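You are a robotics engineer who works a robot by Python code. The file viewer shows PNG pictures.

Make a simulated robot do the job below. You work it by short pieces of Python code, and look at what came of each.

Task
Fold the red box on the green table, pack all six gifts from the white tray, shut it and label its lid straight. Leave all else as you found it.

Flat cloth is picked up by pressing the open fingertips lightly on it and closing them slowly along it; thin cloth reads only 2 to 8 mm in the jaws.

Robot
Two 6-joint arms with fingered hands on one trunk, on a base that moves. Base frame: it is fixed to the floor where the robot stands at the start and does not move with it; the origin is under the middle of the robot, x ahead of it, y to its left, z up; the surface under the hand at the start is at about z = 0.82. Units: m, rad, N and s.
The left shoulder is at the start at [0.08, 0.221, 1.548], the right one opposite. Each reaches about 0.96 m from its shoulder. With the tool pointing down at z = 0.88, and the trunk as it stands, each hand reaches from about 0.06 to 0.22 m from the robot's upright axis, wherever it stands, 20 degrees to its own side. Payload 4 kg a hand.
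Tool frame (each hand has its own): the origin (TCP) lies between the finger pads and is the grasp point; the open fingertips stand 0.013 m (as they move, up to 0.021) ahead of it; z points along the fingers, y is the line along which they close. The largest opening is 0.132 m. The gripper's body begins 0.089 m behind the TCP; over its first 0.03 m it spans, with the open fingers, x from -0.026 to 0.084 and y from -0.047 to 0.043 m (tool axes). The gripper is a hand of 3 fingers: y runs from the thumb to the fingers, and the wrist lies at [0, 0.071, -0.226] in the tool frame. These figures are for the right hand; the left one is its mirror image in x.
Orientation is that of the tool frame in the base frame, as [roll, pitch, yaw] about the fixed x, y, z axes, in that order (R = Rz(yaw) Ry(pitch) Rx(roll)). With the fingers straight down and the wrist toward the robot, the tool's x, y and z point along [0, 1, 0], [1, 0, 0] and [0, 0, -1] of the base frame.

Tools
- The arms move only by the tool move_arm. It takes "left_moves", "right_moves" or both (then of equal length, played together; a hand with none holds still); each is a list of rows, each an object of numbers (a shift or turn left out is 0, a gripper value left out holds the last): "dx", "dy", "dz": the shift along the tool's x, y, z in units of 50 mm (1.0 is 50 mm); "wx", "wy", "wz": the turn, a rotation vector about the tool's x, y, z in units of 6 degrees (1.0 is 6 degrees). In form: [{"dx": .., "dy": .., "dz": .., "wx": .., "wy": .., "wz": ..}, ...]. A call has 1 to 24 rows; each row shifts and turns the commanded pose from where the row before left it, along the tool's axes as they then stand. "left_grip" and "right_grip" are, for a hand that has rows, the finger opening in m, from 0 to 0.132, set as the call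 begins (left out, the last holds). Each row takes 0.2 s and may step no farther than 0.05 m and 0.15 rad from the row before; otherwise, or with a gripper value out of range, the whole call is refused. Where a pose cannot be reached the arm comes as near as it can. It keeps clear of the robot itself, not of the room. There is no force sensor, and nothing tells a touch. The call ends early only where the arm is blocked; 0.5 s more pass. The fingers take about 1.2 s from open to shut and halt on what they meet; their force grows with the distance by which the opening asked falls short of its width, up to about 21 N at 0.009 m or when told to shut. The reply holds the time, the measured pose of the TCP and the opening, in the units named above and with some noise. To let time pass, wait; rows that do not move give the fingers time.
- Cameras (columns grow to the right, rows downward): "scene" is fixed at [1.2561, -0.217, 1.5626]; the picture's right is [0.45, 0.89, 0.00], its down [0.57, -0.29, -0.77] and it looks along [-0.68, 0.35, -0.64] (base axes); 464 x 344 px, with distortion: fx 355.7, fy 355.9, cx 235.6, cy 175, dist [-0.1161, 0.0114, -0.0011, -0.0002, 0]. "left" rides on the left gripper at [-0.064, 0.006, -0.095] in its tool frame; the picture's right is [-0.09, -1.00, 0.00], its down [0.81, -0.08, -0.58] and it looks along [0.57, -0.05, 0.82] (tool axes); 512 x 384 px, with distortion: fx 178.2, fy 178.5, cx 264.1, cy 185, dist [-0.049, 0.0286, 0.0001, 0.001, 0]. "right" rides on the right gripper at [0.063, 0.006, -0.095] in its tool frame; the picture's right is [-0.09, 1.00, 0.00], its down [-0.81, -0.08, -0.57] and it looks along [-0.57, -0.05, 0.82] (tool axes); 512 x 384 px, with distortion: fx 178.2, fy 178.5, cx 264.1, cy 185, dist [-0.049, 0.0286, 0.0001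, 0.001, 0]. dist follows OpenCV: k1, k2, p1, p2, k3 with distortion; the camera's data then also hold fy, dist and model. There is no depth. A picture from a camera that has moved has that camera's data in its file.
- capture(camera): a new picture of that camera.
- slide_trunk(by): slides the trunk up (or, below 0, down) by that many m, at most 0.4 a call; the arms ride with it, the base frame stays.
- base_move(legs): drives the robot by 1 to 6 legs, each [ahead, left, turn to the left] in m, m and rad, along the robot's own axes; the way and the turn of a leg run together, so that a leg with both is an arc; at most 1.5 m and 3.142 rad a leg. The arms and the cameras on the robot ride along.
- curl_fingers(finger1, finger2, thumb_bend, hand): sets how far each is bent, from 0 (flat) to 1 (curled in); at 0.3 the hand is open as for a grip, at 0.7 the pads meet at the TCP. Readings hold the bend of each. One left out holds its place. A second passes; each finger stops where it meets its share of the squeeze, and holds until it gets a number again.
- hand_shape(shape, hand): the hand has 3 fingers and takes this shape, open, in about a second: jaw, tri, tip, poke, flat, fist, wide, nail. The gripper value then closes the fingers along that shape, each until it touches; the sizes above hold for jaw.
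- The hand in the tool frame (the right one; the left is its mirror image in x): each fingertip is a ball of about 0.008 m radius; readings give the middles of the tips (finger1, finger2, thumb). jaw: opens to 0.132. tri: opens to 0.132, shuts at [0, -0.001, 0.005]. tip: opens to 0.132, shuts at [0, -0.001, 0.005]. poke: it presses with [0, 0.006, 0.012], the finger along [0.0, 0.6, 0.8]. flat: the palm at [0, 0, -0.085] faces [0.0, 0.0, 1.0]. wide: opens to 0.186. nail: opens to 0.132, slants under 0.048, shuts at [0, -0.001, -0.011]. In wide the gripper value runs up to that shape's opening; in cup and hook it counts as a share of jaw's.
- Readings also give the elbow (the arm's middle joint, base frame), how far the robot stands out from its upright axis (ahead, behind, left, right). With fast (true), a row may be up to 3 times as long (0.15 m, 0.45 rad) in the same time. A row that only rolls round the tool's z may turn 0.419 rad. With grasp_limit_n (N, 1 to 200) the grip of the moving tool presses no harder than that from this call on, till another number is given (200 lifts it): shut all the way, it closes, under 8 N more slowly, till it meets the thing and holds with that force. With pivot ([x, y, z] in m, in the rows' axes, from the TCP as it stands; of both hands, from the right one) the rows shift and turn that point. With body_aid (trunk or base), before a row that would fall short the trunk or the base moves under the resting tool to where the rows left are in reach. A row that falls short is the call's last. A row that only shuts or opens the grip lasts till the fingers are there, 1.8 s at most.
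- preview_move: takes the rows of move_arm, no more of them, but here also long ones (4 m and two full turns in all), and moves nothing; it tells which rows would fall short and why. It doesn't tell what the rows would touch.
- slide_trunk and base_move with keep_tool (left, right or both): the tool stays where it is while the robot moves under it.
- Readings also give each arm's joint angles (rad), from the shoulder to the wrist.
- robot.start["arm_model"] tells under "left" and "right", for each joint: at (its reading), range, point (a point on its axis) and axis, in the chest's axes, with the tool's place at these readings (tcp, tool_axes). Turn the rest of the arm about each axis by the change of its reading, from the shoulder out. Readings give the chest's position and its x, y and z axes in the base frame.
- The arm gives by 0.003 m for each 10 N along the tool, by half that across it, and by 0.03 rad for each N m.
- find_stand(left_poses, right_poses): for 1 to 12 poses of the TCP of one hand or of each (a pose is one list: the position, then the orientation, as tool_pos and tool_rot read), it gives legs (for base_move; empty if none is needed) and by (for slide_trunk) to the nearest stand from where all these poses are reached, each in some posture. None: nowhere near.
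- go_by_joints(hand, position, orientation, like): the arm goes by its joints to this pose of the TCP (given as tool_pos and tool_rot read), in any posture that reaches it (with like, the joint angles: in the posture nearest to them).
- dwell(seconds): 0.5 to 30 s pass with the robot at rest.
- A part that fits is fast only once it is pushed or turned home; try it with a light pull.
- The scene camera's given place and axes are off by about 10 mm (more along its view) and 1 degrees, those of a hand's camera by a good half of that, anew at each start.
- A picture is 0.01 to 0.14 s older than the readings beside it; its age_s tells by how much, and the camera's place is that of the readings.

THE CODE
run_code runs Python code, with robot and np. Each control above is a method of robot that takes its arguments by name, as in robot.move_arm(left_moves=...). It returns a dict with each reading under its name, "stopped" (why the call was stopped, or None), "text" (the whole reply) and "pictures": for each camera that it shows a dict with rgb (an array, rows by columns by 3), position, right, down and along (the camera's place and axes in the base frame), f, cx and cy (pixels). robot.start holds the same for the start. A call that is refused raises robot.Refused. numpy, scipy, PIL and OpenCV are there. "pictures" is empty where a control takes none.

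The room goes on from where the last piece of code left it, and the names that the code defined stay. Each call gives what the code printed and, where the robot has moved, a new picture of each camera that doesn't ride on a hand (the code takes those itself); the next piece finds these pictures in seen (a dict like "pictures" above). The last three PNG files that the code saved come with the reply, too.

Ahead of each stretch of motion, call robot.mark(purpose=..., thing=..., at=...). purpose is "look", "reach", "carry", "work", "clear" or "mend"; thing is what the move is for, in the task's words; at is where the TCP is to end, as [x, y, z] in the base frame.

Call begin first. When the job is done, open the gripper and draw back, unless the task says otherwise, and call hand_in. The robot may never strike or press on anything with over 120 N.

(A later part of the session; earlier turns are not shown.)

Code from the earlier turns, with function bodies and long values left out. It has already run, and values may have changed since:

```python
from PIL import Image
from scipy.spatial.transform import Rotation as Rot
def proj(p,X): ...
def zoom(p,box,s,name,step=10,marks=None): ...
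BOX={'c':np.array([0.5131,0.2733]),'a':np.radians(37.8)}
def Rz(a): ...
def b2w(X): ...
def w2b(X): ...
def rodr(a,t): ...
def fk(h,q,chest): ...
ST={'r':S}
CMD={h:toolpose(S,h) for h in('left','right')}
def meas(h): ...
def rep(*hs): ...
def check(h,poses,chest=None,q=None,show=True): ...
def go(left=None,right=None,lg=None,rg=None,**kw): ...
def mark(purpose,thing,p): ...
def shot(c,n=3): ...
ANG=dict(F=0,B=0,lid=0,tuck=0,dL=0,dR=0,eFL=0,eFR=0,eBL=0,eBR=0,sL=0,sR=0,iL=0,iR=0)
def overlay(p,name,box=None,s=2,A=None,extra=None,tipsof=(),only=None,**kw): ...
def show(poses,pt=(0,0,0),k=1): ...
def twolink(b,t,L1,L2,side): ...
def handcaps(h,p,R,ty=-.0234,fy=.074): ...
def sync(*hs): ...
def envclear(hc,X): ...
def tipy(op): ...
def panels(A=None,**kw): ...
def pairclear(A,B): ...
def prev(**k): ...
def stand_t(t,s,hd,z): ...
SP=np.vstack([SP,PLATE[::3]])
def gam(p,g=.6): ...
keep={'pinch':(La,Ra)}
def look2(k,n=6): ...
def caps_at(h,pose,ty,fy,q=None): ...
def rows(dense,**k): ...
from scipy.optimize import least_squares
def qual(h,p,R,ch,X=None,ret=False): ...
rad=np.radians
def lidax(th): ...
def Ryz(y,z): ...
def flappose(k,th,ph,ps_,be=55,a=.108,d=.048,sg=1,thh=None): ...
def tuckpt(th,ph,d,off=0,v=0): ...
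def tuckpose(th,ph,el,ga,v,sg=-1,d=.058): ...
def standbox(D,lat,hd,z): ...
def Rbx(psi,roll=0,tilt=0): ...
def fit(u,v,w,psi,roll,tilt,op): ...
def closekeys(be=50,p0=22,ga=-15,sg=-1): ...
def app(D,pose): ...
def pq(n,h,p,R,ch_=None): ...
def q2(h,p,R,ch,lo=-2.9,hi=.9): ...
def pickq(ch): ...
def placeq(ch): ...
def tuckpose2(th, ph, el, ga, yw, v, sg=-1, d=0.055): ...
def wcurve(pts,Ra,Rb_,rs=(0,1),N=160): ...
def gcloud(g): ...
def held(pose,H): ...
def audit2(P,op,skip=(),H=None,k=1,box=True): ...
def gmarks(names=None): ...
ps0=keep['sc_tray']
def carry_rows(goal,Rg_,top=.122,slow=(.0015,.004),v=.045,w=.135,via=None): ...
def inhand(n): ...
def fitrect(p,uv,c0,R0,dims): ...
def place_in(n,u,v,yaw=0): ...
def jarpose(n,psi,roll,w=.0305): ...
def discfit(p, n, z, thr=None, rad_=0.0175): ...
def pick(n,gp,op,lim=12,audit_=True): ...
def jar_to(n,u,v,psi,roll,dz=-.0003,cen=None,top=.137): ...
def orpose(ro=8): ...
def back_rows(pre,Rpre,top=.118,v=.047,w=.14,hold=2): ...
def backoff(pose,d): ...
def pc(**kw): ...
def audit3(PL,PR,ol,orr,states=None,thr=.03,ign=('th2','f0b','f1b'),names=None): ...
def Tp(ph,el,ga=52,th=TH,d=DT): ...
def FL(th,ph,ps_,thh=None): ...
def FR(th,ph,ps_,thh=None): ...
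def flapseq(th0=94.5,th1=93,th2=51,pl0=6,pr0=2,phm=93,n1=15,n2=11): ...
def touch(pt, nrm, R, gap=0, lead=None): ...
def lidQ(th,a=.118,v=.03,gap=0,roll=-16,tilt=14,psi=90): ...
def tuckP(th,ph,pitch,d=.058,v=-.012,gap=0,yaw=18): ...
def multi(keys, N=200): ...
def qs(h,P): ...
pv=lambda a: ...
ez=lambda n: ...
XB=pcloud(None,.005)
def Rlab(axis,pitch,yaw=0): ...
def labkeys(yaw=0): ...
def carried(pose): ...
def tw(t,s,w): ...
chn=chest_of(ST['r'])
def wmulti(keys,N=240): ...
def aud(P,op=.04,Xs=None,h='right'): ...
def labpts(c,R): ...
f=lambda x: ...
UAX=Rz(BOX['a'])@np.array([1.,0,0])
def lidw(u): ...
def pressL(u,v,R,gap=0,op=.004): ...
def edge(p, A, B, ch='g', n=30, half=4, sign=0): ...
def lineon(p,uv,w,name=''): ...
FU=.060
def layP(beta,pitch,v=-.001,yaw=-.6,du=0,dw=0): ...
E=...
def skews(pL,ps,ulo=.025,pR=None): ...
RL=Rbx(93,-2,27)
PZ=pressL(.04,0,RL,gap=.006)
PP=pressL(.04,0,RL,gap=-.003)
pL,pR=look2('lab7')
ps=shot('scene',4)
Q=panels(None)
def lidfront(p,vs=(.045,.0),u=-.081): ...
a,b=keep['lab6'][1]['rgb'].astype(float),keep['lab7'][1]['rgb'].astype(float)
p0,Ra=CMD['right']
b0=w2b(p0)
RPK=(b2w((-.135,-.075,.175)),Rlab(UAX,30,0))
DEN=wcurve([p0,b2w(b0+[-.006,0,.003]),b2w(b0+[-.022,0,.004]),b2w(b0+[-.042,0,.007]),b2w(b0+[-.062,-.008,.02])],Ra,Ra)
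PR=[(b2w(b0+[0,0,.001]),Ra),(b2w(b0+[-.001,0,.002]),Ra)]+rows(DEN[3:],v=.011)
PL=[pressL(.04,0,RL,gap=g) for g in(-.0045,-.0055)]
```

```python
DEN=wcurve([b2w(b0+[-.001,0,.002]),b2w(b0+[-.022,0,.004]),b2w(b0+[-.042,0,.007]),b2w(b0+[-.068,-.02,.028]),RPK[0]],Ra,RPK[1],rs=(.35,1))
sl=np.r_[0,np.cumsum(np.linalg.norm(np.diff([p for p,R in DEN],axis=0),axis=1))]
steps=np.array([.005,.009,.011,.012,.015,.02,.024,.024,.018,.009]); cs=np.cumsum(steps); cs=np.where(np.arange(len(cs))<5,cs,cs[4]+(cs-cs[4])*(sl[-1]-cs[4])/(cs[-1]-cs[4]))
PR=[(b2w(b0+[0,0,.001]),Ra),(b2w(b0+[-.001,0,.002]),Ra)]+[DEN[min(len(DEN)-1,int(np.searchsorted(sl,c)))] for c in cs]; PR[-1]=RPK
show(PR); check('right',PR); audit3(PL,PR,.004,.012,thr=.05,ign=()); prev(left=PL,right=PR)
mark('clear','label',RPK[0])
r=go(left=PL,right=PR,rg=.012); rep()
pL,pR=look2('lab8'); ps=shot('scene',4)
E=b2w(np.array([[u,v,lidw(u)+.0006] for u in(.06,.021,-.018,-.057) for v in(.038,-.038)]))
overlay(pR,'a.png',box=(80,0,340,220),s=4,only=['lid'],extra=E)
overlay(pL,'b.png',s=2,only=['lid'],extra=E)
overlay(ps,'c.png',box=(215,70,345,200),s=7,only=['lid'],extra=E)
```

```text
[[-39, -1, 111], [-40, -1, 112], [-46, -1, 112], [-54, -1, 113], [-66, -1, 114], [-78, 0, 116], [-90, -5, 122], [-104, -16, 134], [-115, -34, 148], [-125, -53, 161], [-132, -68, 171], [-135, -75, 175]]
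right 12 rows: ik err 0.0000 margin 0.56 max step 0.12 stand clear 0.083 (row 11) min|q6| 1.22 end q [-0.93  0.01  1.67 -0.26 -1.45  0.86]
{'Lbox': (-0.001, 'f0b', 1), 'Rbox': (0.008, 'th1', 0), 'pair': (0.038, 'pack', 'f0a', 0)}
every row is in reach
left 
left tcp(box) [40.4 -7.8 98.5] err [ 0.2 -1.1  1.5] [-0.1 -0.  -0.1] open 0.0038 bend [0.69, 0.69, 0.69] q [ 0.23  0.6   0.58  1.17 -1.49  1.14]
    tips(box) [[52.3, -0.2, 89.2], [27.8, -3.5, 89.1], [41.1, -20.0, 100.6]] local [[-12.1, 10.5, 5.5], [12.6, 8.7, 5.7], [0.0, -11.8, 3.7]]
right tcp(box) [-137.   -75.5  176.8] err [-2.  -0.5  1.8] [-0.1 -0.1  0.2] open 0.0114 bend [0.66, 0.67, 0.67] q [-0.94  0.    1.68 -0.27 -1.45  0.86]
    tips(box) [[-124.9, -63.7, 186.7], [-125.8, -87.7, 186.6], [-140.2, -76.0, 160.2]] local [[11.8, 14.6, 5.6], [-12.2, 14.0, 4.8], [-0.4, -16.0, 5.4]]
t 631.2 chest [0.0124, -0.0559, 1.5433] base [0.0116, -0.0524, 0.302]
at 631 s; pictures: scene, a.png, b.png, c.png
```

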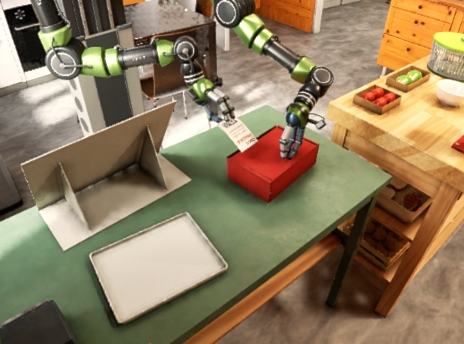

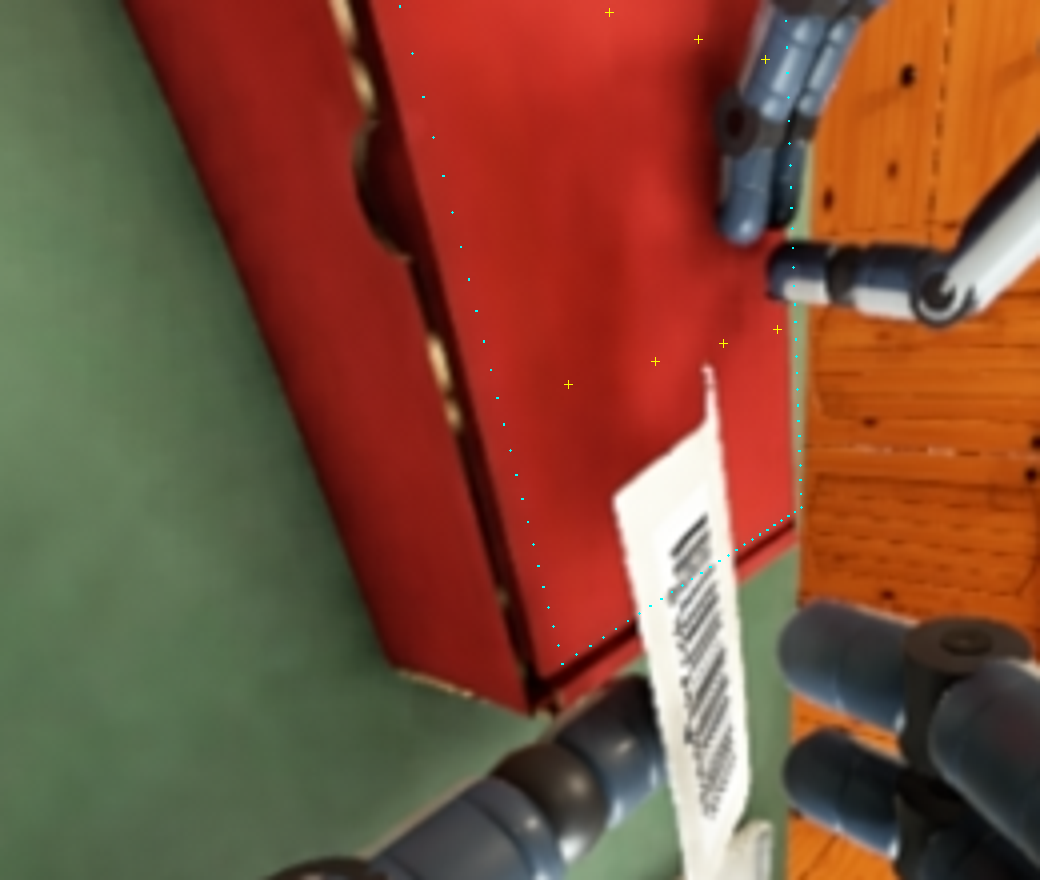

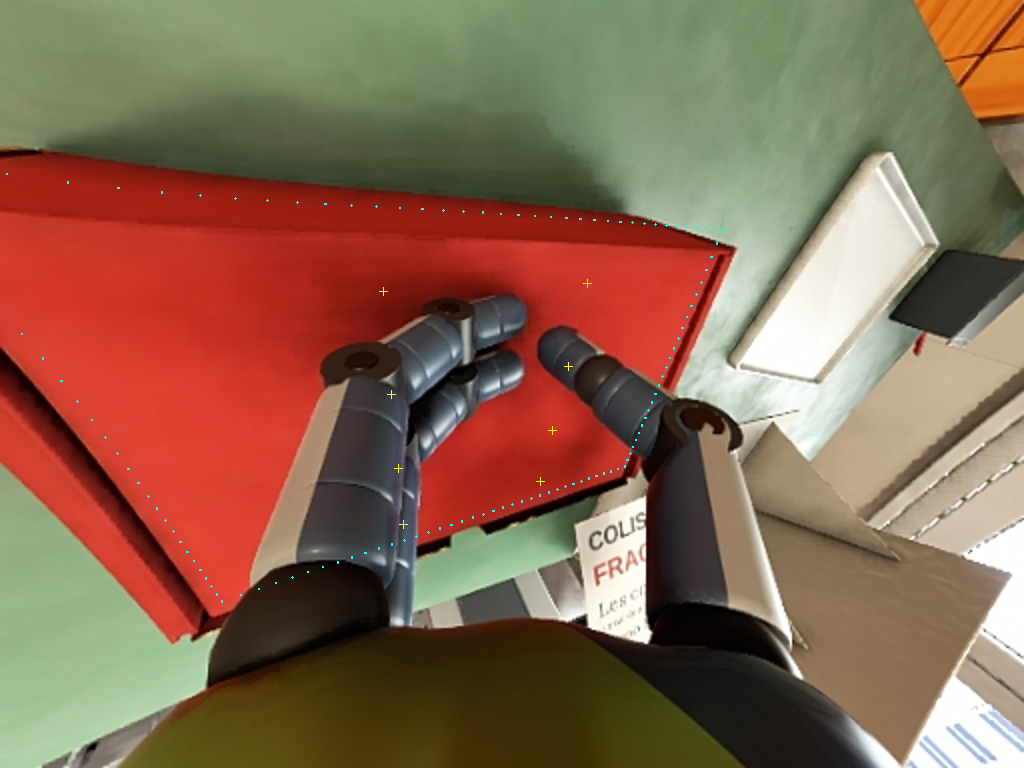

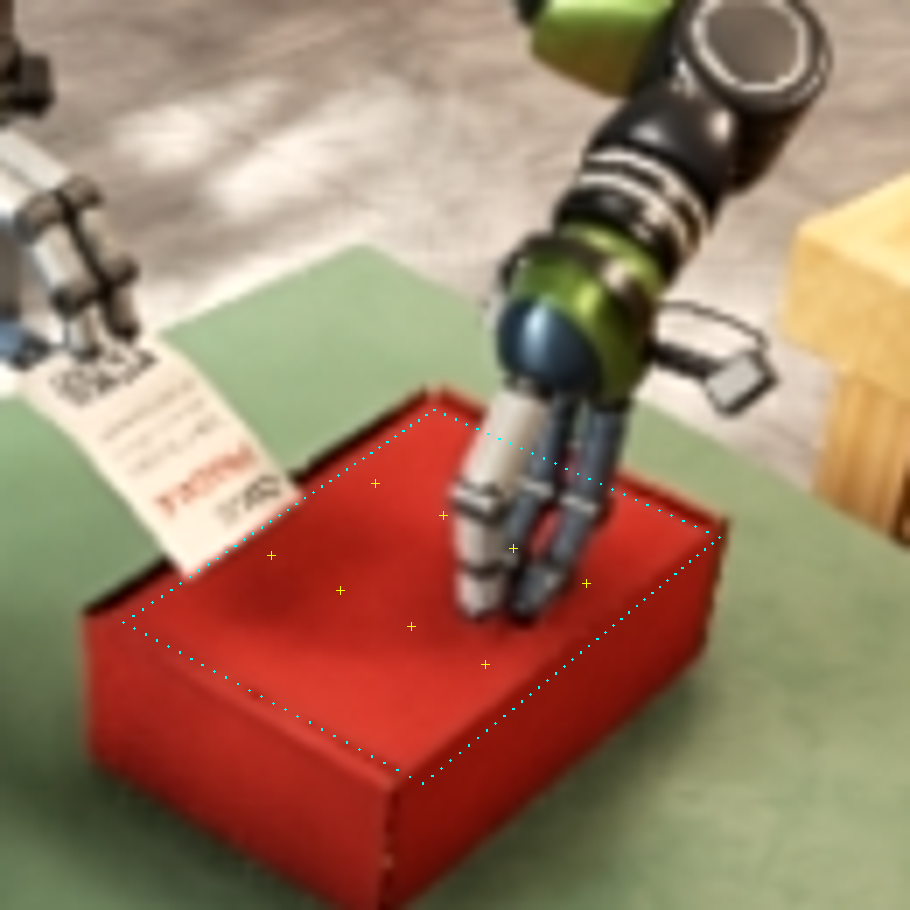

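```python
pR=shot('right',8)
g=gam(pR,.6); g=g if isinstance(g,dict) else {**pR,'rgb':g}
zoom(g,(195,85,315,255),6,'a.png')
zoom(pR,(195,85,315,255),6,'b.png')
zoom(ps,(190,90,270,160),12,'c.png')
print(ST['r']['text'])
```

```text
clock: 631.2
left_tool_pos: [0.5676, 0.3058, 0.9178]
left_tool_rot: [-2.668, 0.031, -2.7]
left_opening: 0.0038
left_shape: jaw
left_bend: [0.69, 0.69, 0.69]
left_fingertips: [[-0.0121, 0.0105, 0.0055], [0.0126, 0.0087, 0.0057], [0.0, -0.0118, 0.0037]]
left_joint angles: [0.232, 0.597, 0.0, 0.576, 1.173, -1.487, 1.14]
left_elbow: [0.2315, 0.3, 1.2565]
right_tool_pos: [0.4275, 0.1777, 0.9961]
right_tool_rot: [2.092, 0.001, 1.951]
right_opening: 0.0114
right_shape: jaw
right_bend: [0.66, 0.67, 0.67]
right_fingertips: [[0.0118, 0.0146, 0.0056], [-0.0122, 0.014, 0.0048], [-0.0004, -0.016, 0.0054]]
right_joint angles: [-0.941, 0.002, 0.0, 1.684, -0.269, -1.454, 0.86]
right_elbow: [0.1634, -0.2067, 1.169]
left joints allow a turn about the tool's z of: [0.175, -1.396]
right joints allow a turn about the tool's z of: [1.571, -4.189]
trunk travel left (down, up): [-0.795, 0.045]
robot x, y, heading: [0.0116, -0.0524, 0.302]
stands out: [0.716, 0.29, 0.405, 0.32]
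chest position: [0.0124, -0.0559, 1.5433]
chest axes: [[0.9557, 0.2944, -0.002], [-0.2944, 0.9557, -0.0009], [0.0016, 0.0014, 1.0]]
at 631 s; pictures: a.png, b.png, c.png
```

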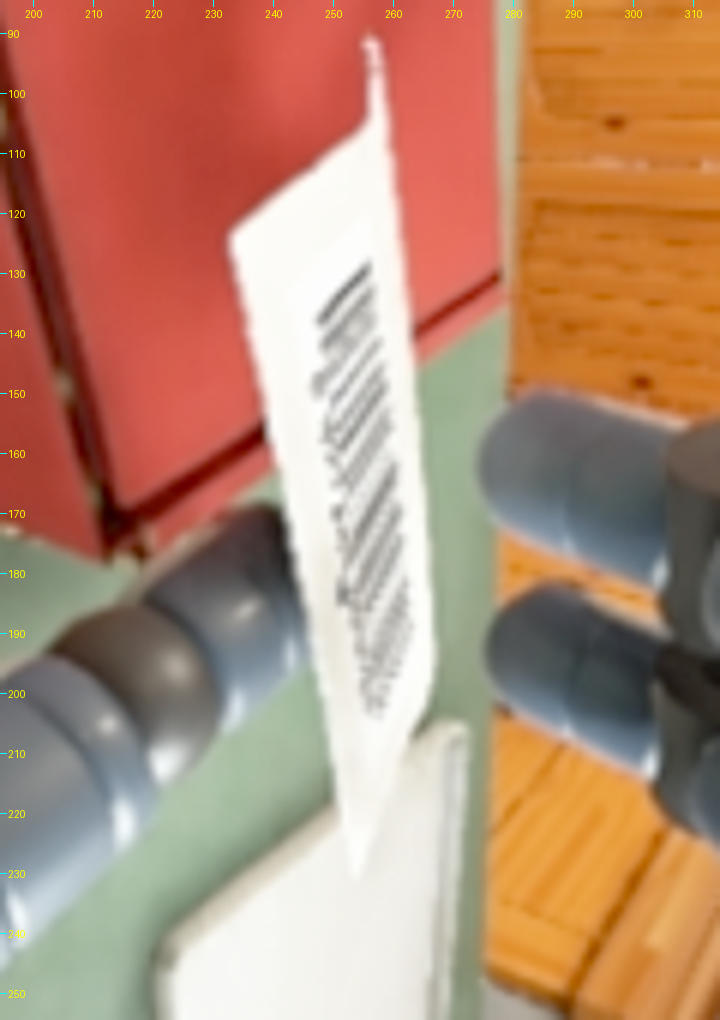

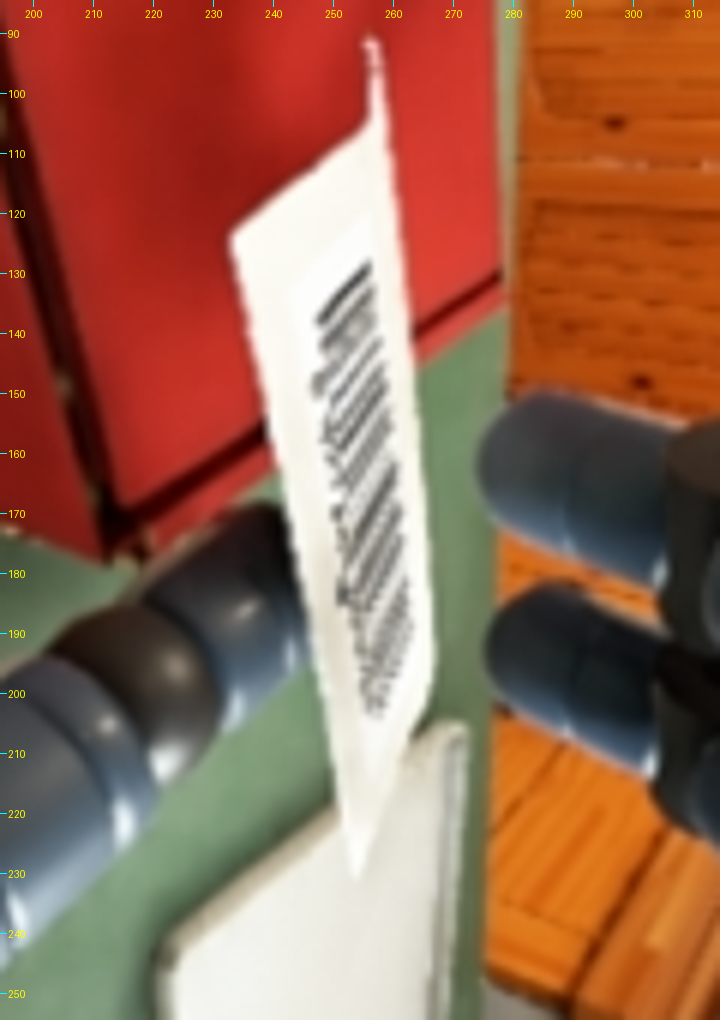

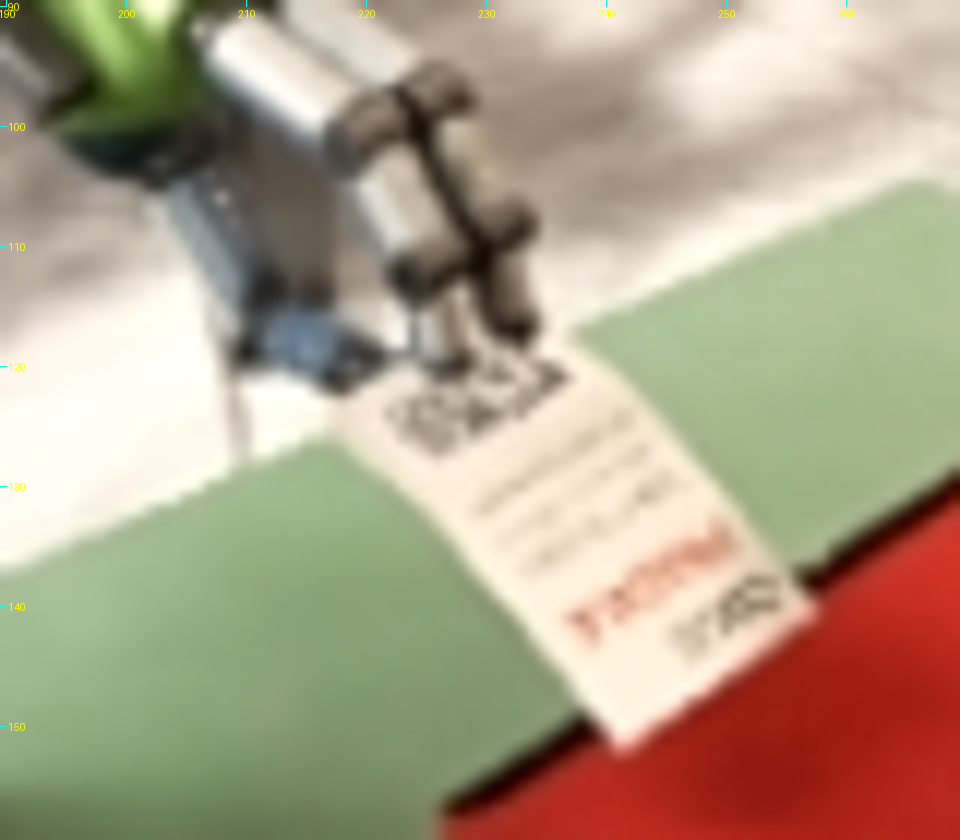

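```python
pL=keep['lab8'][0]
O={'FL':[(pR,(256,90)),(ps,(258,140.3)),(pL,(286.5,262))],'FR':[(ps,(241,152.3))],'NR':[(pR,(253.8,231.5)),(ps,(215.8,124))],'NL':[(pR,(232.3,123.5))],'H1L':[(pR,(256,105.3)),(ps,(241,120.5))],'H1R':[(pR,(267,196)),(ps,(225.3,132))]}
p,R=meas('right')
def labmodel(x):
    # x: near-edge centre (tool, 3), rotvec of first row (3), hinge angles (2)
    R1=Rot.from_rotvec(x[3:6]).as_matrix(); a=R1[:,2]; xs=R1[:,0]; P={}; c=x[:3]; ang=0
    for nm,da in(('N',None),('H1',0),('H2',x[6]),('F',x[7])):
        if da is not None: ang+=da; c=c+.039*(R1@rodr([1,0,0],ang))[:,2]
        P[nm+'L']=c+xs*.03825; P[nm+'R']=c-xs*.03825
    return P
def fitlab(O,p,R,x0=None):
    def f(x):
        P=labmodel(x); r=[(proj(q,p+R@P[k]+(0 if q['f']<300 and q is not pL else x[8:11] if q['f']>300 else x[11:14]))-uv)/(.5 if q['f']>300 else .8) for k,o in O.items() for q,uv in o]
        return np.r_[np.ravel(r),(x[7]-.08)/.06,x[8:]/.002]
    s=least_squares(f,np.r_[0,-.01,-.008,-.2,0,0,.3,.08,np.zeros(6)] if x0 is None else x0,x_scale=[.001]*3+[.01]*5+[.001]*6)
    print('near',np.round(s.x[:3]*1000,1),'rot',np.round(np.degrees(s.x[3:6]),1),'hinges',np.round(np.degrees(s.x[6:8]),1),'res',np.round(s.fun[:-7],1),'off',np.round(s.x[8:]*1000,1)); return s.x
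x=fitlab(O,p,R); XL=x
th=np.array(ST['r']['right_fingertips'][2]); R1=Rot.from_rotvec(x[3:6]).as_matrix(); print('thumb centre in the first row frame',np.round((th-x[:3])@R1*1000,1))
pR4=keep['lab4'][1]
O4={'FL':[(pR4,(224,95.5))],'H2L':[(pR4,(235,99.5))],'H1L':[(pR4,(250.5,107))],'NL':[(pR4,(256,124))],'NR':[(pR4,(265.3,234.5))],'FR':[(pR4,(238.8,164))]}
Rc=np.array(pR4['right']); 
print({k:np.round(v*1000,1).tolist() for k,v in labmodel(x).items()})
print({k:np.round(w2b(p+R@v)*1000,1).tolist() for k,v in labmodel(x).items()})
overlay(ps,'a.png',box=(215,110,335,210),s=8,only=['lid','F','B','sR','sL'])
overlay(pR,'b.png',box=(80,0,340,220),s=4,only=['lid','F','sR'])
```

```text
near [ 1.3 -9.5 -5.9] rot [-14.4   0.5  -0.7] hinges [14.8  4.9] res [-0.2 -0.7 -0.4  0.7  0.  -0.3  1.4 -0.8 -0.1 -0.5 -1.  -0.2  0.2  0.3  0.3 -0.4  1.   1.3 -0.2  1.1 -1.1 -1. ] off [ 0.2  0.5 -0.2 -1.   0.2  1.1]
thumb centre in the first row frame [-1.7 -9.2  9.3]
{'NL': [39.5, -10.0, -6.2], 'NR': [-37.0, -8.9, -5.6], 'H1L': [39.9, -0.3, 31.6], 'H1R': [-36.5, 0.8, 32.2], 'H2L': [40.2, -0.5, 70.6], 'H2R': [-36.2, 0.5, 71.2], 'FL': [40.5, -4.1, 109.4], 'FR': [-36.0, -3.1, 110.0]}
{'NL': [-147.5, -36.1, 171.2], 'NR': [-146.1, -112.5, 171.9], 'H1L': [-109.9, -35.5, 160.8], 'H1R': [-108.5, -112.0, 161.5], 'H2L': [-76.2, -35.1, 141.1], 'H2R': [-74.8, -111.5, 141.8], 'FL': [-44.3, -34.7, 118.7], 'FR': [-42.9, -111.2, 119.4]}
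at 631 s; pictures: a.png, b.png
```

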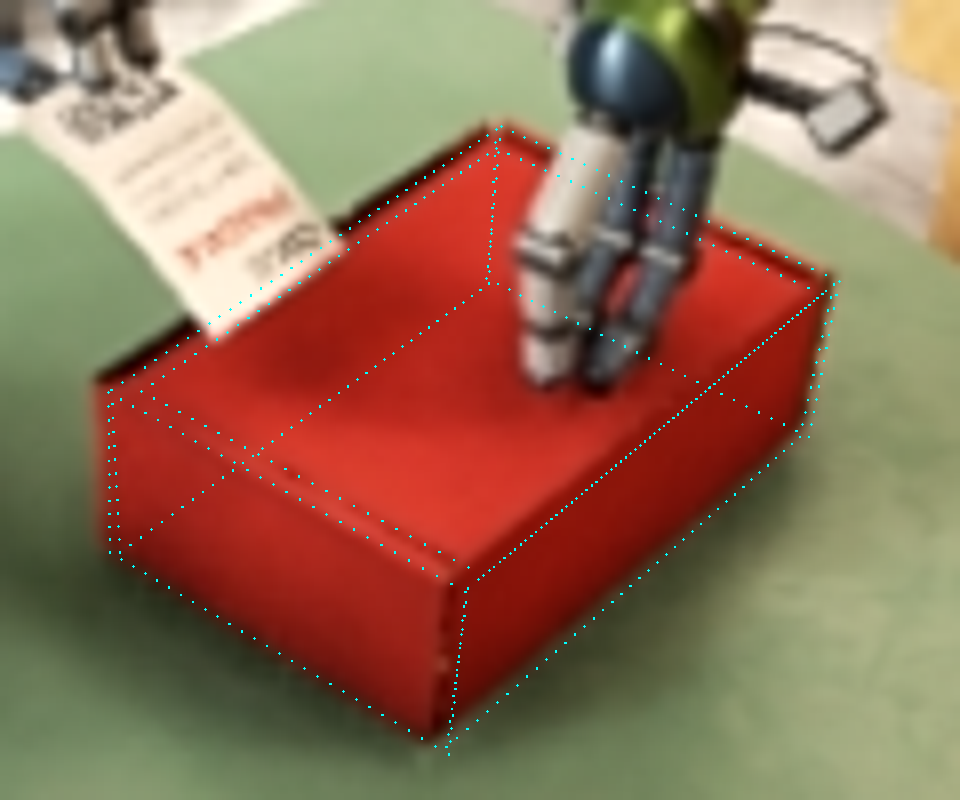

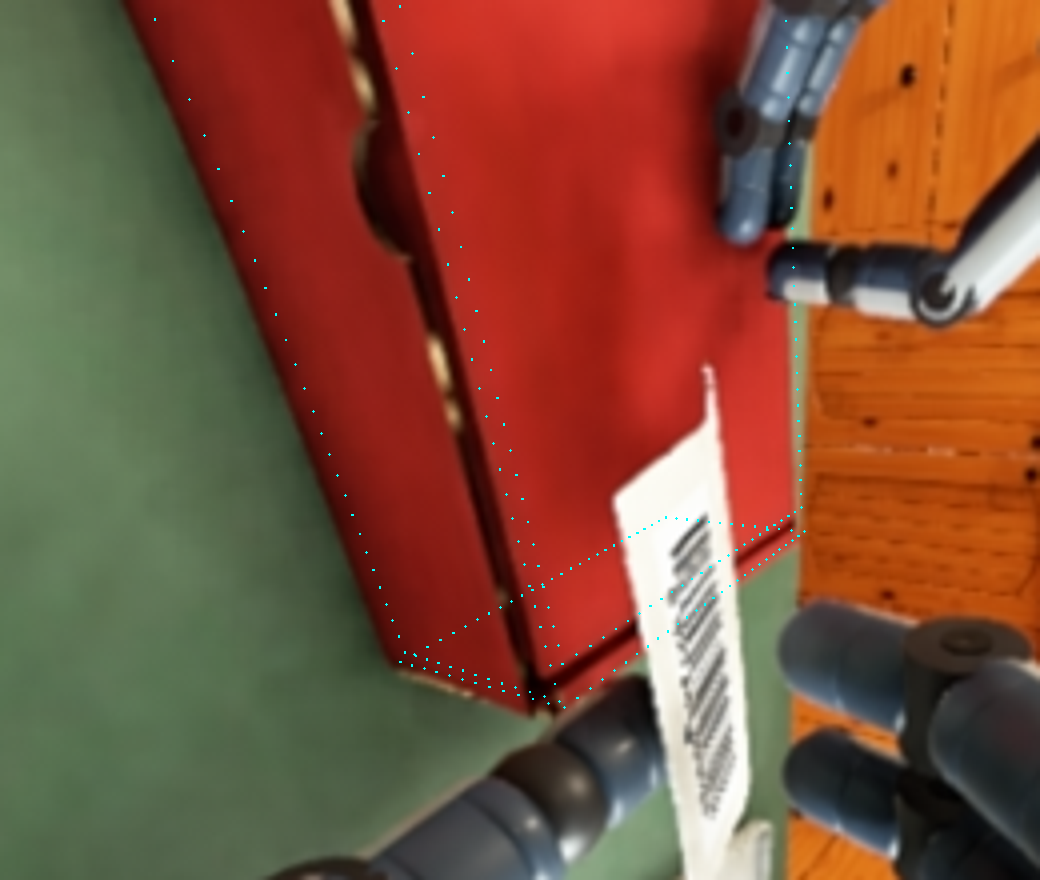

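```python
for op in(0,.012,.024,.036,.05,.07,.1,.132):
    k=twolink([0,-.032,-.085],[0,-tipy(op)-.001,.0044],.0495,.0505,-1); print(op,np.round(np.array(k)*1000,1),round(np.degrees(np.arctan2(-tipy(op)-.001-k[1],.0044-k[2])),1))
def thumbP(u,w,pitch,op,v=0,yaw=0,lean=0):
    R=rodr(UAX,rad(lean))@Rlab(UAX,pitch,yaw); return b2w((u,v,w))-R@[0,-tipy(op)-.0012,.0048],R
def both(PLp,PRp,op,c,ol=.004):
    out=[]; H=[]
    for h,P,o in(('left',PLp,ol),('right',PRp,op)):
        w,q=qual(h,*P,c,ret=True)
        if q is None: return None
        hc=handcaps(h,*P,-tipy(o),tipy(o)); _,_,pts,axs=fk(h,q,c); hc['wrist']=(pts[4]-axs[4]*.025,pts[4]+axs[4]*.025,.048); hc['fore']=(pts[2],pts[4],.047); H.append(hc); out.append(round(float(w),2))
    return out,pairclear(*H)
for st in [(0,-.054,4.4,1.543),(.07,.03,4,1.543),(.13,.1,6,1.543)]:
    c=stand_t(*st); print(st)
    for pt,op in((57,.012),(70,.012),(85,.012),(70,.04),(80,.04)):
        print('  ',pt,op,[both(pressL(u,v,RLx),thumbP(-.055,.095,pt,op),op,c) for u,v,RLx in((.033,0,RL),(.033,0,Rbx(105,0,38)))])
```

```text
0 [  0.  -39.7 -36.1] 36.7
0.012 [  0.  -44.3 -37.1] 34.8
0.024 [  0.  -48.4 -38.3] 32.2
0.036 [  0.  -52.  -39.7] 29.1
0.05 [  0.  -55.6 -41.5] 24.7
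0.07 [  0.  -59.5 -43.8] 17.3
0.1 [  0.  -62.5 -46. ] 3.4
0.132 [  0.  -58.4 -43.1] -19.8
(0, -0.054, 4.4, 1.543)
   57 0.012 [([0.49, 0.51], (0.021, 'fore', 'wrist')), ([0.46, 0.51], (0.029, 'f0a', 'f0b'))]
   70 0.012 [([0.49, 0.01], (0.021, 'pack', 'f0a')), ([0.46, 0.01], (0.017, 'pack', 'cam'))]
   85 0.012 [None, None]
   70 0.04 [None, None]
   80 0.04 [None, None]
(0.07, 0.03, 4, 1.543)
   57 0.012 [([0.56, 0.32], (0.032, 'f0b', 'f0b')), ([0.66, 0.32], (0.029, 'f0a', 'f0b'))]
   70 0.012 [([0.56, 0.17], (0.021, 'pack', 'f0a')), ([0.66, 0.17], (0.017, 'pack', 'cam'))]
   85 0.012 [([0.56, 0.07], (-0.001, 'pack', 'palm')), ([0.66, 0.07], (-0.01, 'pack', 'cam'))]
   70 0.04 [([0.56, 0.17], (0.0, 'th1', 'f1a')), ([0.66, 0.17], (0.003, 'th1', 'f0a'))]
   80 0.04 [([0.56, 0.1], (-0.005, 'th1', 'f1a')), ([0.66, 0.1], (-0.013, 'pack', 'cam'))]
(0.13, 0.1, 6, 1.543)
   57 0.012 [([0.69, 0.27], (0.032, 'f0b', 'f0b')), ([0.81, 0.27], (0.029, 'f0a', 'f0b'))]
   70 0.012 [([0.69, 0.07], (0.021, 'pack', 'f0a')), ([0.81, 0.07], (0.017, 'pack', 'cam'))]
   85 0.012 [([0.69, -0.1], (-0.001, 'pack', 'palm')), ([0.81, -0.1], (-0.01, 'pack', 'cam'))]
   70 0.04 [([0.69, 0.06], (0.0, 'th1', 'f1a')), ([0.81, 0.06], (0.003, 'th1', 'f0a'))]
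   80 0.04 [([0.69, -0.05], (-0.005, 'th1', 'f1a')), ([0.81, -0.05], (-0.013, 'pack', 'cam'))]
at 631 s; pictures: none, as the robot has not moved
```

```python
ps8=shot('scene',8); pL8=shot('left',4); pR8=shot('right',4)
for nm,p,du in(('before',keep['lab7'][0],0),('after',pL8,-.007)):
    lineon(p,edge(p,(.083+du,.02,.084),(.083+du,-.1,.084),'r',half=5),.084,'left back '+nm)
    lineon(p,edge(p,(.07+du,-.1265,.082),(.0+du,-.1265,.082),'rg',half=4),.082,'left right-wall '+nm)
lineon(ps8,edge(ps8,(.076,.09,.084),(.076,-.1,.084),'r',half=3),.084,'scene back after')
for nm,p,du in(('before',ps0,0),('after',ps8,-.007)):
    lineon(p,edge(p,(.083+du,.09,.0),(.083+du,-.1,.0),'rg',half=3),.0,'scene back foot '+nm)
    lineon(p,edge(p,(.07+du,-.1265,.0),(-.07+du,-.1265,.0),'rg',half=3),.0,'scene right foot '+nm)
overlay(ps0,'a.png',box=(215,110,335,210),s=8,only=['lid','F','B','sR','sL'])
```

```text
left back before   mid [ 82.5 -39.9] skew 2.08 rms mm 1.53
left right-wall before mid [  35.5 -124.7] skew -0.58 rms mm 0.11
left back after    mid [ 75.6 -36.4] skew 0.33 rms mm 1.21
left right-wall after mid [  28.6 -126.2] skew -0.93 rms mm 0.12
scene back after   mid [78.4 -9.5] skew -0.66 rms mm 0.47
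scene back foot before mid [82.  -4.6] skew -0.31 rms mm 6.20
scene right foot before mid [   0.3 -127.6] skew -3.18 rms mm 6.17
scene back foot after mid [76.6  0.2] skew -0.86 rms mm 0.19
scene right foot after mid [  -5.9 -123.6] skew -0.58 rms mm 0.35
at 631 s; pictures: a.png
```

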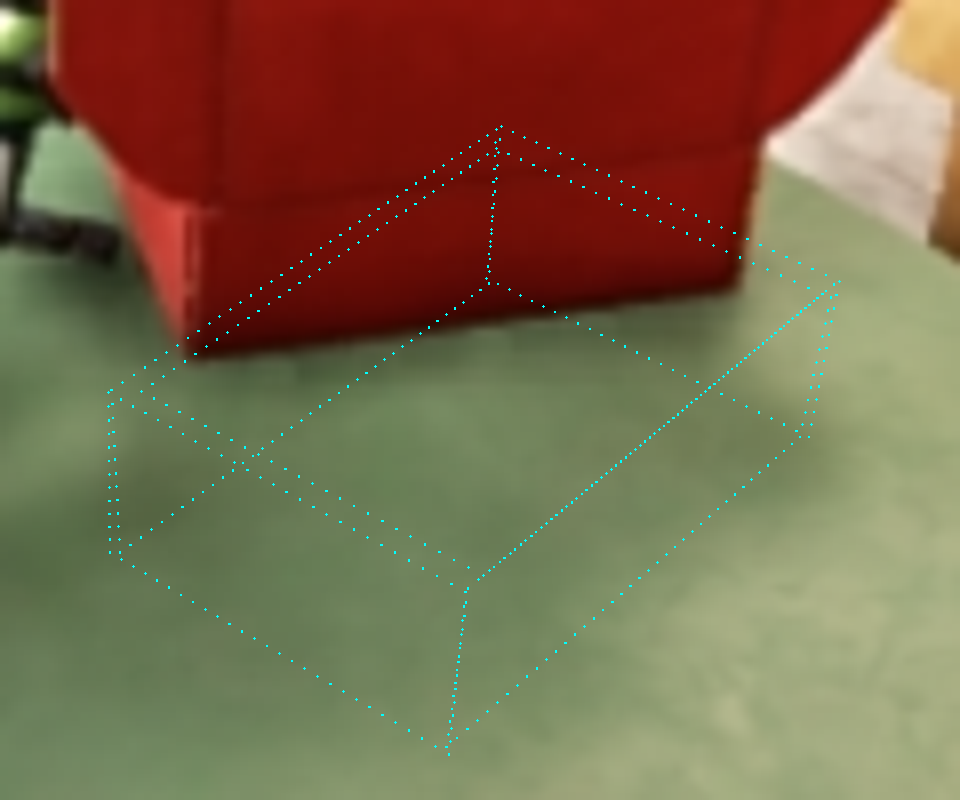

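```python
old=dict(BOX); XBb=w2b(XB)
BOX['c']=b2w([-.0058,-.0005,0])[:2]; BOX['a']+=rad(-.7); XB=b2w(XBb); UAX=Rz(BOX['a'])@np.array([1.,0,0])
def lidw(u): return .0828-.002*(.083-u)/.161
FW=.0832
H1T=np.array([.0017,.00025,.0319])
def layP2(beta,pitch,v=0,yaw=-.5,du=0,dw=0):
    R=Rlab(UAX,pitch,yaw); return b2w((FU-.0775*np.cos(rad(beta))+du,v,FW+.0775*np.sin(rad(beta))+dw))-R@H1T,R
for pt in(46,50,54):
    P=layP2(3,pt); hc=handcaps('right',*P,-.016,.0143); print(pt,np.round(w2b(P[0])*1000,1),'thumb',np.round(w2b(hc['th2'][1])*1000,1),envclear(hc,XB))
    for o in((93,-2,27),(95,0,33),(100,0,36),(105,0,38),(100,0,40)):
        print('   ',o,[both(pressL(u,v,Rbx(*o)),P,.012,chn) for u,v in((.022,-.026),(.022,.026))])
```

```text
46 [-39.7  -1.5 110. ] thumb [-48.2  -1.4  95.7] (0.008, 'th2')
    (93, -2, 27) [([0.51, 0.64], (0.001, 'fore', 'wrist')), ([0.44, 0.64], (0.028, 'f0b', 'f0b'))]
    (95, 0, 33) [([0.43, 0.64], (0.013, 'f0a', 'f0b')), ([0.3, 0.64], (0.028, 'f0b', 'f0b'))]
    (100, 0, 36) [([0.49, 0.64], (0.009, 'f0a', 'f0b')), ([0.37, 0.64], (0.028, 'f0b', 'f0b'))]
    (105, 0, 38) [([0.57, 0.64], (0.004, 'f0a', 'f0b')), ([0.47, 0.64], (0.028, 'f0b', 'f0b'))]
    (100, 0, 40) [([0.36, 0.64], (0.01, 'f0a', 'f0b')), ([0.15, 0.64], (0.028, 'f0b', 'f0b'))]
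50 [-38.1  -1.5 111.5] thumb [-47.5  -1.4  97.9] (0.01, 'th2')
    (93, -2, 27) [([0.51, 0.59], (-0.0, 'fore', 'wrist')), ([0.44, 0.59], (0.023, 'th1', 'f0a'))]
    (95, 0, 33) [([0.43, 0.59], (0.011, 'f0a', 'f0b')), ([0.3, 0.59], (0.025, 'th1', 'f0a'))]
    (100, 0, 36) [([0.49, 0.59], (0.007, 'f0a', 'f0b')), ([0.37, 0.59], (0.026, 'th1', 'f0a'))]
    (105, 0, 38) [([0.57, 0.59], (0.003, 'f0a', 'f0b')), ([0.47, 0.59], (0.026, 'f0b', 'f0b'))]
    (100, 0, 40) [([0.36, 0.59], (0.008, 'f0a', 'f0b')), ([0.15, 0.59], (0.026, 'th1', 'f0a'))]
54 [-36.4  -1.5 112.9] thumb [-46.7  -1.4 100. ] (0.013, 'th2')
    (93, -2, 27) [([0.51, 0.55], (0.001, 'fore', 'wrist')), ([0.44, 0.55], (0.017, 'th1', 'f0a'))]
    (95, 0, 33) [([0.43, 0.55], (0.009, 'f0a', 'f0b')), ([0.3, 0.55], (0.02, 'th1', 'f0a'))]
    (100, 0, 36) [([0.49, 0.55], (0.005, 'f0a', 'f0b')), ([0.37, 0.55], (0.021, 'th1', 'f0a'))]
    (105, 0, 38) [([0.57, 0.55], (0.001, 'f0a', 'f0b')), ([0.47, 0.55], (0.021, 'th1', 'f0a'))]
    (100, 0, 40) [([0.36, 0.55], (0.006, 'f0a', 'f0b')), ([0.15, 0.55], (0.021, 'th1', 'f0a'))]
at 631 s; pictures: none, as the robot has not moved
```

```python
sync('right')
RL=Rbx(95,-1,32)
LW2=(b2w((.028,.075,.15)),RL)
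p0,Ra=CMD['left']
PL=rows(wcurve([p0,p0+[0,0,.014],b2w((.036,.03,.135)),LW2[0]],Ra,RL,rs=(.2,1)),v=.02,n=8)
HOV=layP2(39,36,dw=.009)
p0,Rb0=CMD['right']
PR=rows(wcurve([p0,b2w((-.085,-.035,.178)),b2w((-.045,-.008,.17)),HOV[0]],Rb0,HOV[1]),v=.018,n=11)
show(PL); show(PR); check('left',PL); check('right',PR); audit3(PL,PR,.004,.012,thr=.05)
# far edge of the label against the left hand and the lid on the way
for i,(p,R) in enumerate(PR):
    Lm=labmodel(XL); F_=np.array([p+R@(Lm['FL']*k+Lm['FR']*(1-k)) for k in np.linspace(0,1,6)]+[p+R@Lm['H2L'],p+R@Lm['H1L']])
    A_,_=caps_at('left',PL[min(i,len(PL)-1)],-tipy(.004),tipy(.004)); print(i,np.round(w2b(F_[5])*1000),envclear(A_,F_),end=' | ')
prev(left=PL,right=PR)
```

```text
[[46, -6, 104], [45, -3, 118], [41, 10, 126], [37, 25, 133], [34, 39, 139], [31, 55, 145], [29, 68, 148], [28, 75, 150]]
[[-125, -72, 176], [-117, -63, 177], [-107, -54, 178], [-96, -44, 178], [-86, -36, 178], [-75, -27, 177], [-64, -19, 175], [-53, -12, 172], [-41, -6, 168], [-31, -3, 163], [-26, -1, 160]]
left 8 rows: ik err 0.0000 margin 0.29 max step 0.11 stand clear 0.268 (row 1) min|q6| 1.49 end q [ 0.41  0.56  0.75  1.2  -1.72  1.23]
right 11 rows: ik err 0.0000 margin 0.54 max step 0.07 stand clear 0.087 (row 0) min|q6| 1.37 end q [-0.85  0.42  1.12 -0.18 -1.37  0.82]
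{'Lbox': (0.024, 'f0a', 0), 'pair': (0.049, 'th1', 'f0b', 10)}
0 [-33. -30. 117.] (0.067, 'f0b') | 1 [-25. -22. 118.] (0.055, 'f0b') | 2 [-15. -12. 118.] (0.044, 'f0b') | 3 [ -6.  -3. 117.] (0.037, 'f0b') | 4 [  4.   5. 116.] (0.037, 'f0b') | 5 [ 14.  13. 114.] (0.039, 'th2') | 6 [ 24.  21. 110.] (0.044, 'th2') | 7 [ 35.  28. 106.] (0.039, 'th2') | 8 [ 46.  34. 102.] (0.032, 'th2') | 9 [55. 37. 95.] (0.032, 'th2') | 10 [60. 38. 92.] (0.032, 'th2') | every row is in reach
left
at 631 s; pictures: scene
```

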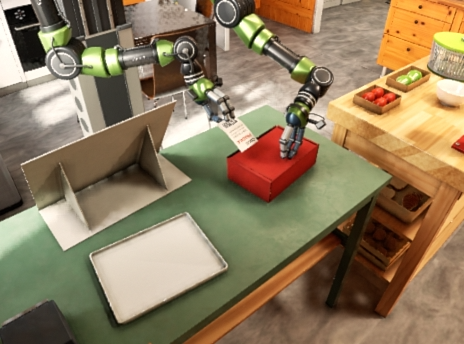

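```python
mark('mend','label',layP2(3,46)[0])
r=go(left=PL,right=PR); rep()
pL,pR=look2('lab9'); ps=shot('scene',4)
E=b2w(np.array([[.06,.038,.092],[.06,-.038,.092]]))
overlay(pR,'a.png',box=(100,20,340,280),s=4,only=['lid'],extra=E)
overlay(pL,'b.png',box=(140,60,420,280),s=4,only=['lid'],extra=E)
overlay(ps,'c.png',box=(215,70,345,200),s=7,only=['lid'],extra=E)
```

```text
left tcp(box) [ 29.1  73.3 149.6] err [ 1.1 -1.7 -0.4] [-0.2 -0.  -0.1] open 0.0036 bend [0.69, 0.69, 0.69] q [ 0.41  0.53  0.81  1.21 -1.72  1.26]
    tips(box) [[40.7, 80.4, 139.5], [16.7, 77.9, 139.3], [30.2, 61.4, 152.8]] local [[-12.1, 10.5, 5.5], [12.1, 10.3, 5.5], [0.0, -11.8, 3.7]]
right tcp(box) [-24.1  -0.6 159.5] err [ 2.1  0.9 -0. ] [ 0.1 -0.3  0.2] open 0.0148 bend [0.66, 0.67, 0.65] q [-0.86  0.4   1.16 -0.18 -1.38  0.82]
    tips(box) [[-10.9, 11.1, 168.1], [-12.1, -12.9, 168.1], [-31.1, -0.3, 143.5]] local [[11.8, 14.6, 5.6], [-12.2, 14.0, 4.8], [0.3, -17.1, 3.6]]
t 634.1 chest [0.0146, -0.0544, 1.5445] base [0.0116, -0.0524, 0.302]
at 635 s; pictures: scene, a.png, b.png, c.png
```

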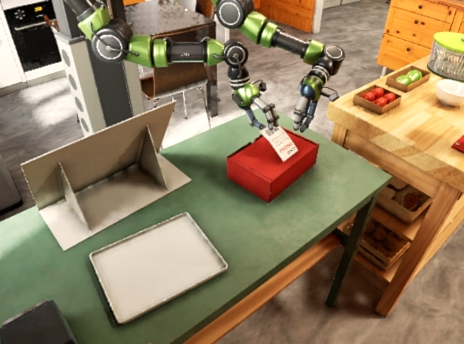

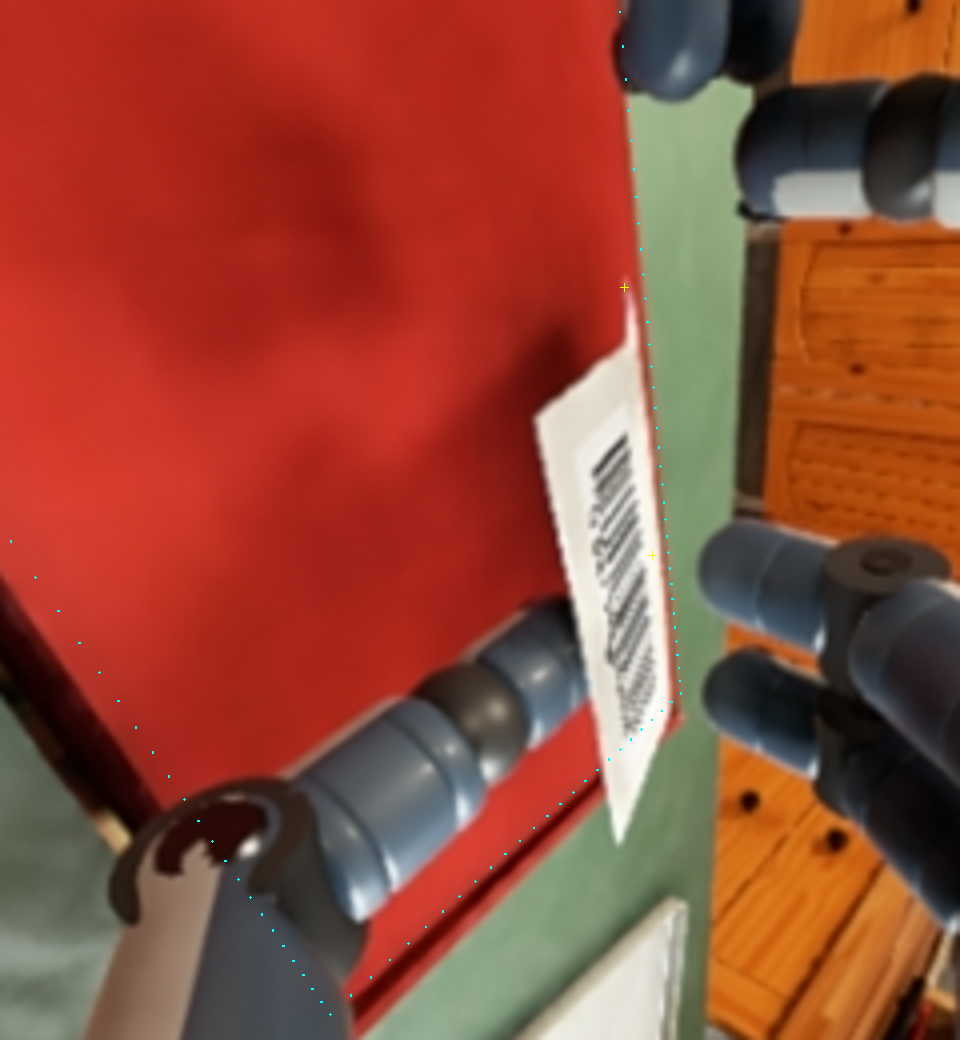

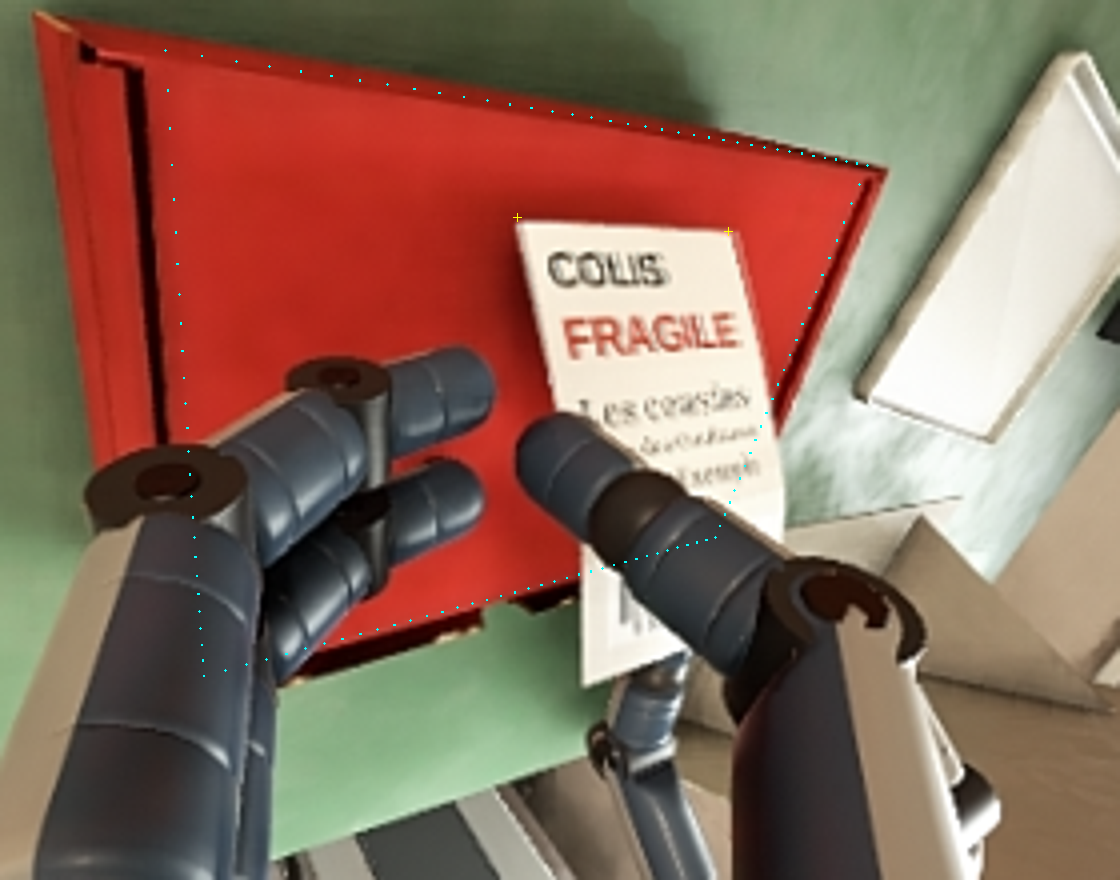

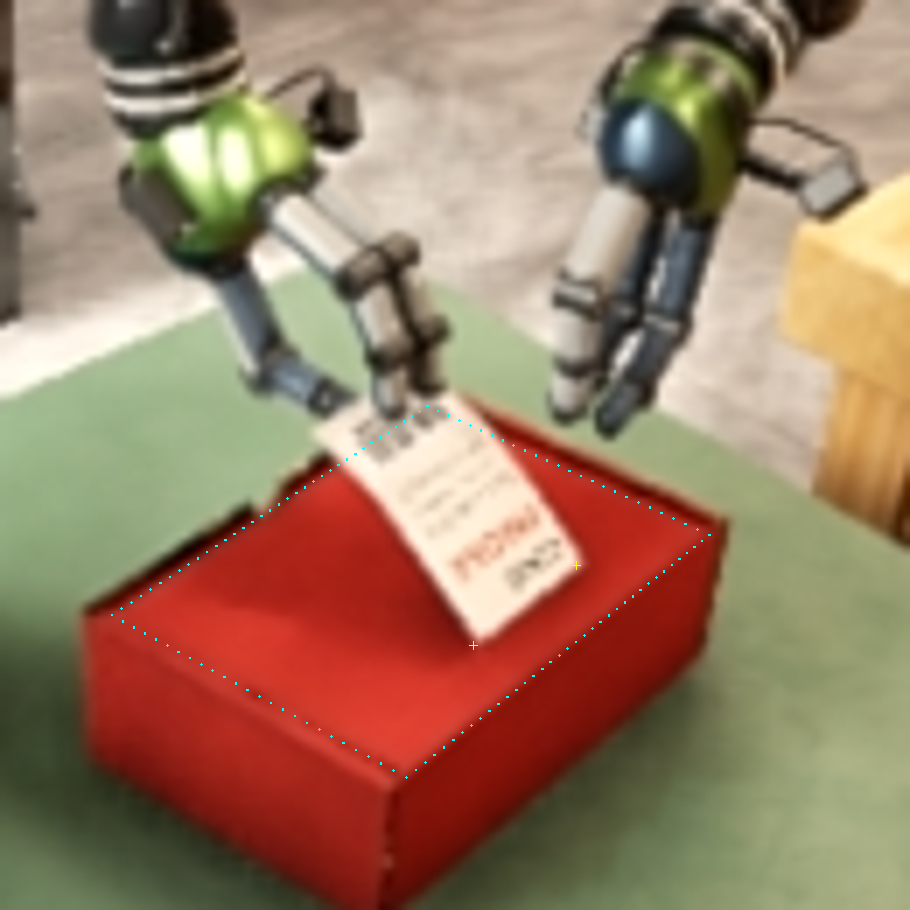

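```python
ims=[]; 
for i in range(4):
    r=robot.capture(camera='right'); p=r['pictures']['right']; ims.append(gam(p,.6) if not isinstance(gam(p,.6),dict) else gam(p,.6)['rgb']); print(r.get('clock'),r.get('right_fingertips'),r.get('right_opening'))
Image.fromarray(np.hstack([im[85:240,205:290] for im in ims])).resize((85*4*4,155*4),Image.BICUBIC).save('a.png')
ims=[robot.capture(camera='left')['pictures']['left']['rgb'] for i in range(3)]
Image.fromarray(np.hstack([im[105:260,255:345] for im in ims])).resize((90*3*5,155*5),Image.BICUBIC).save('b.png')
```

```text
None None None
None None None
None None None
None None None
at 635 s; pictures: a.png, b.png
```

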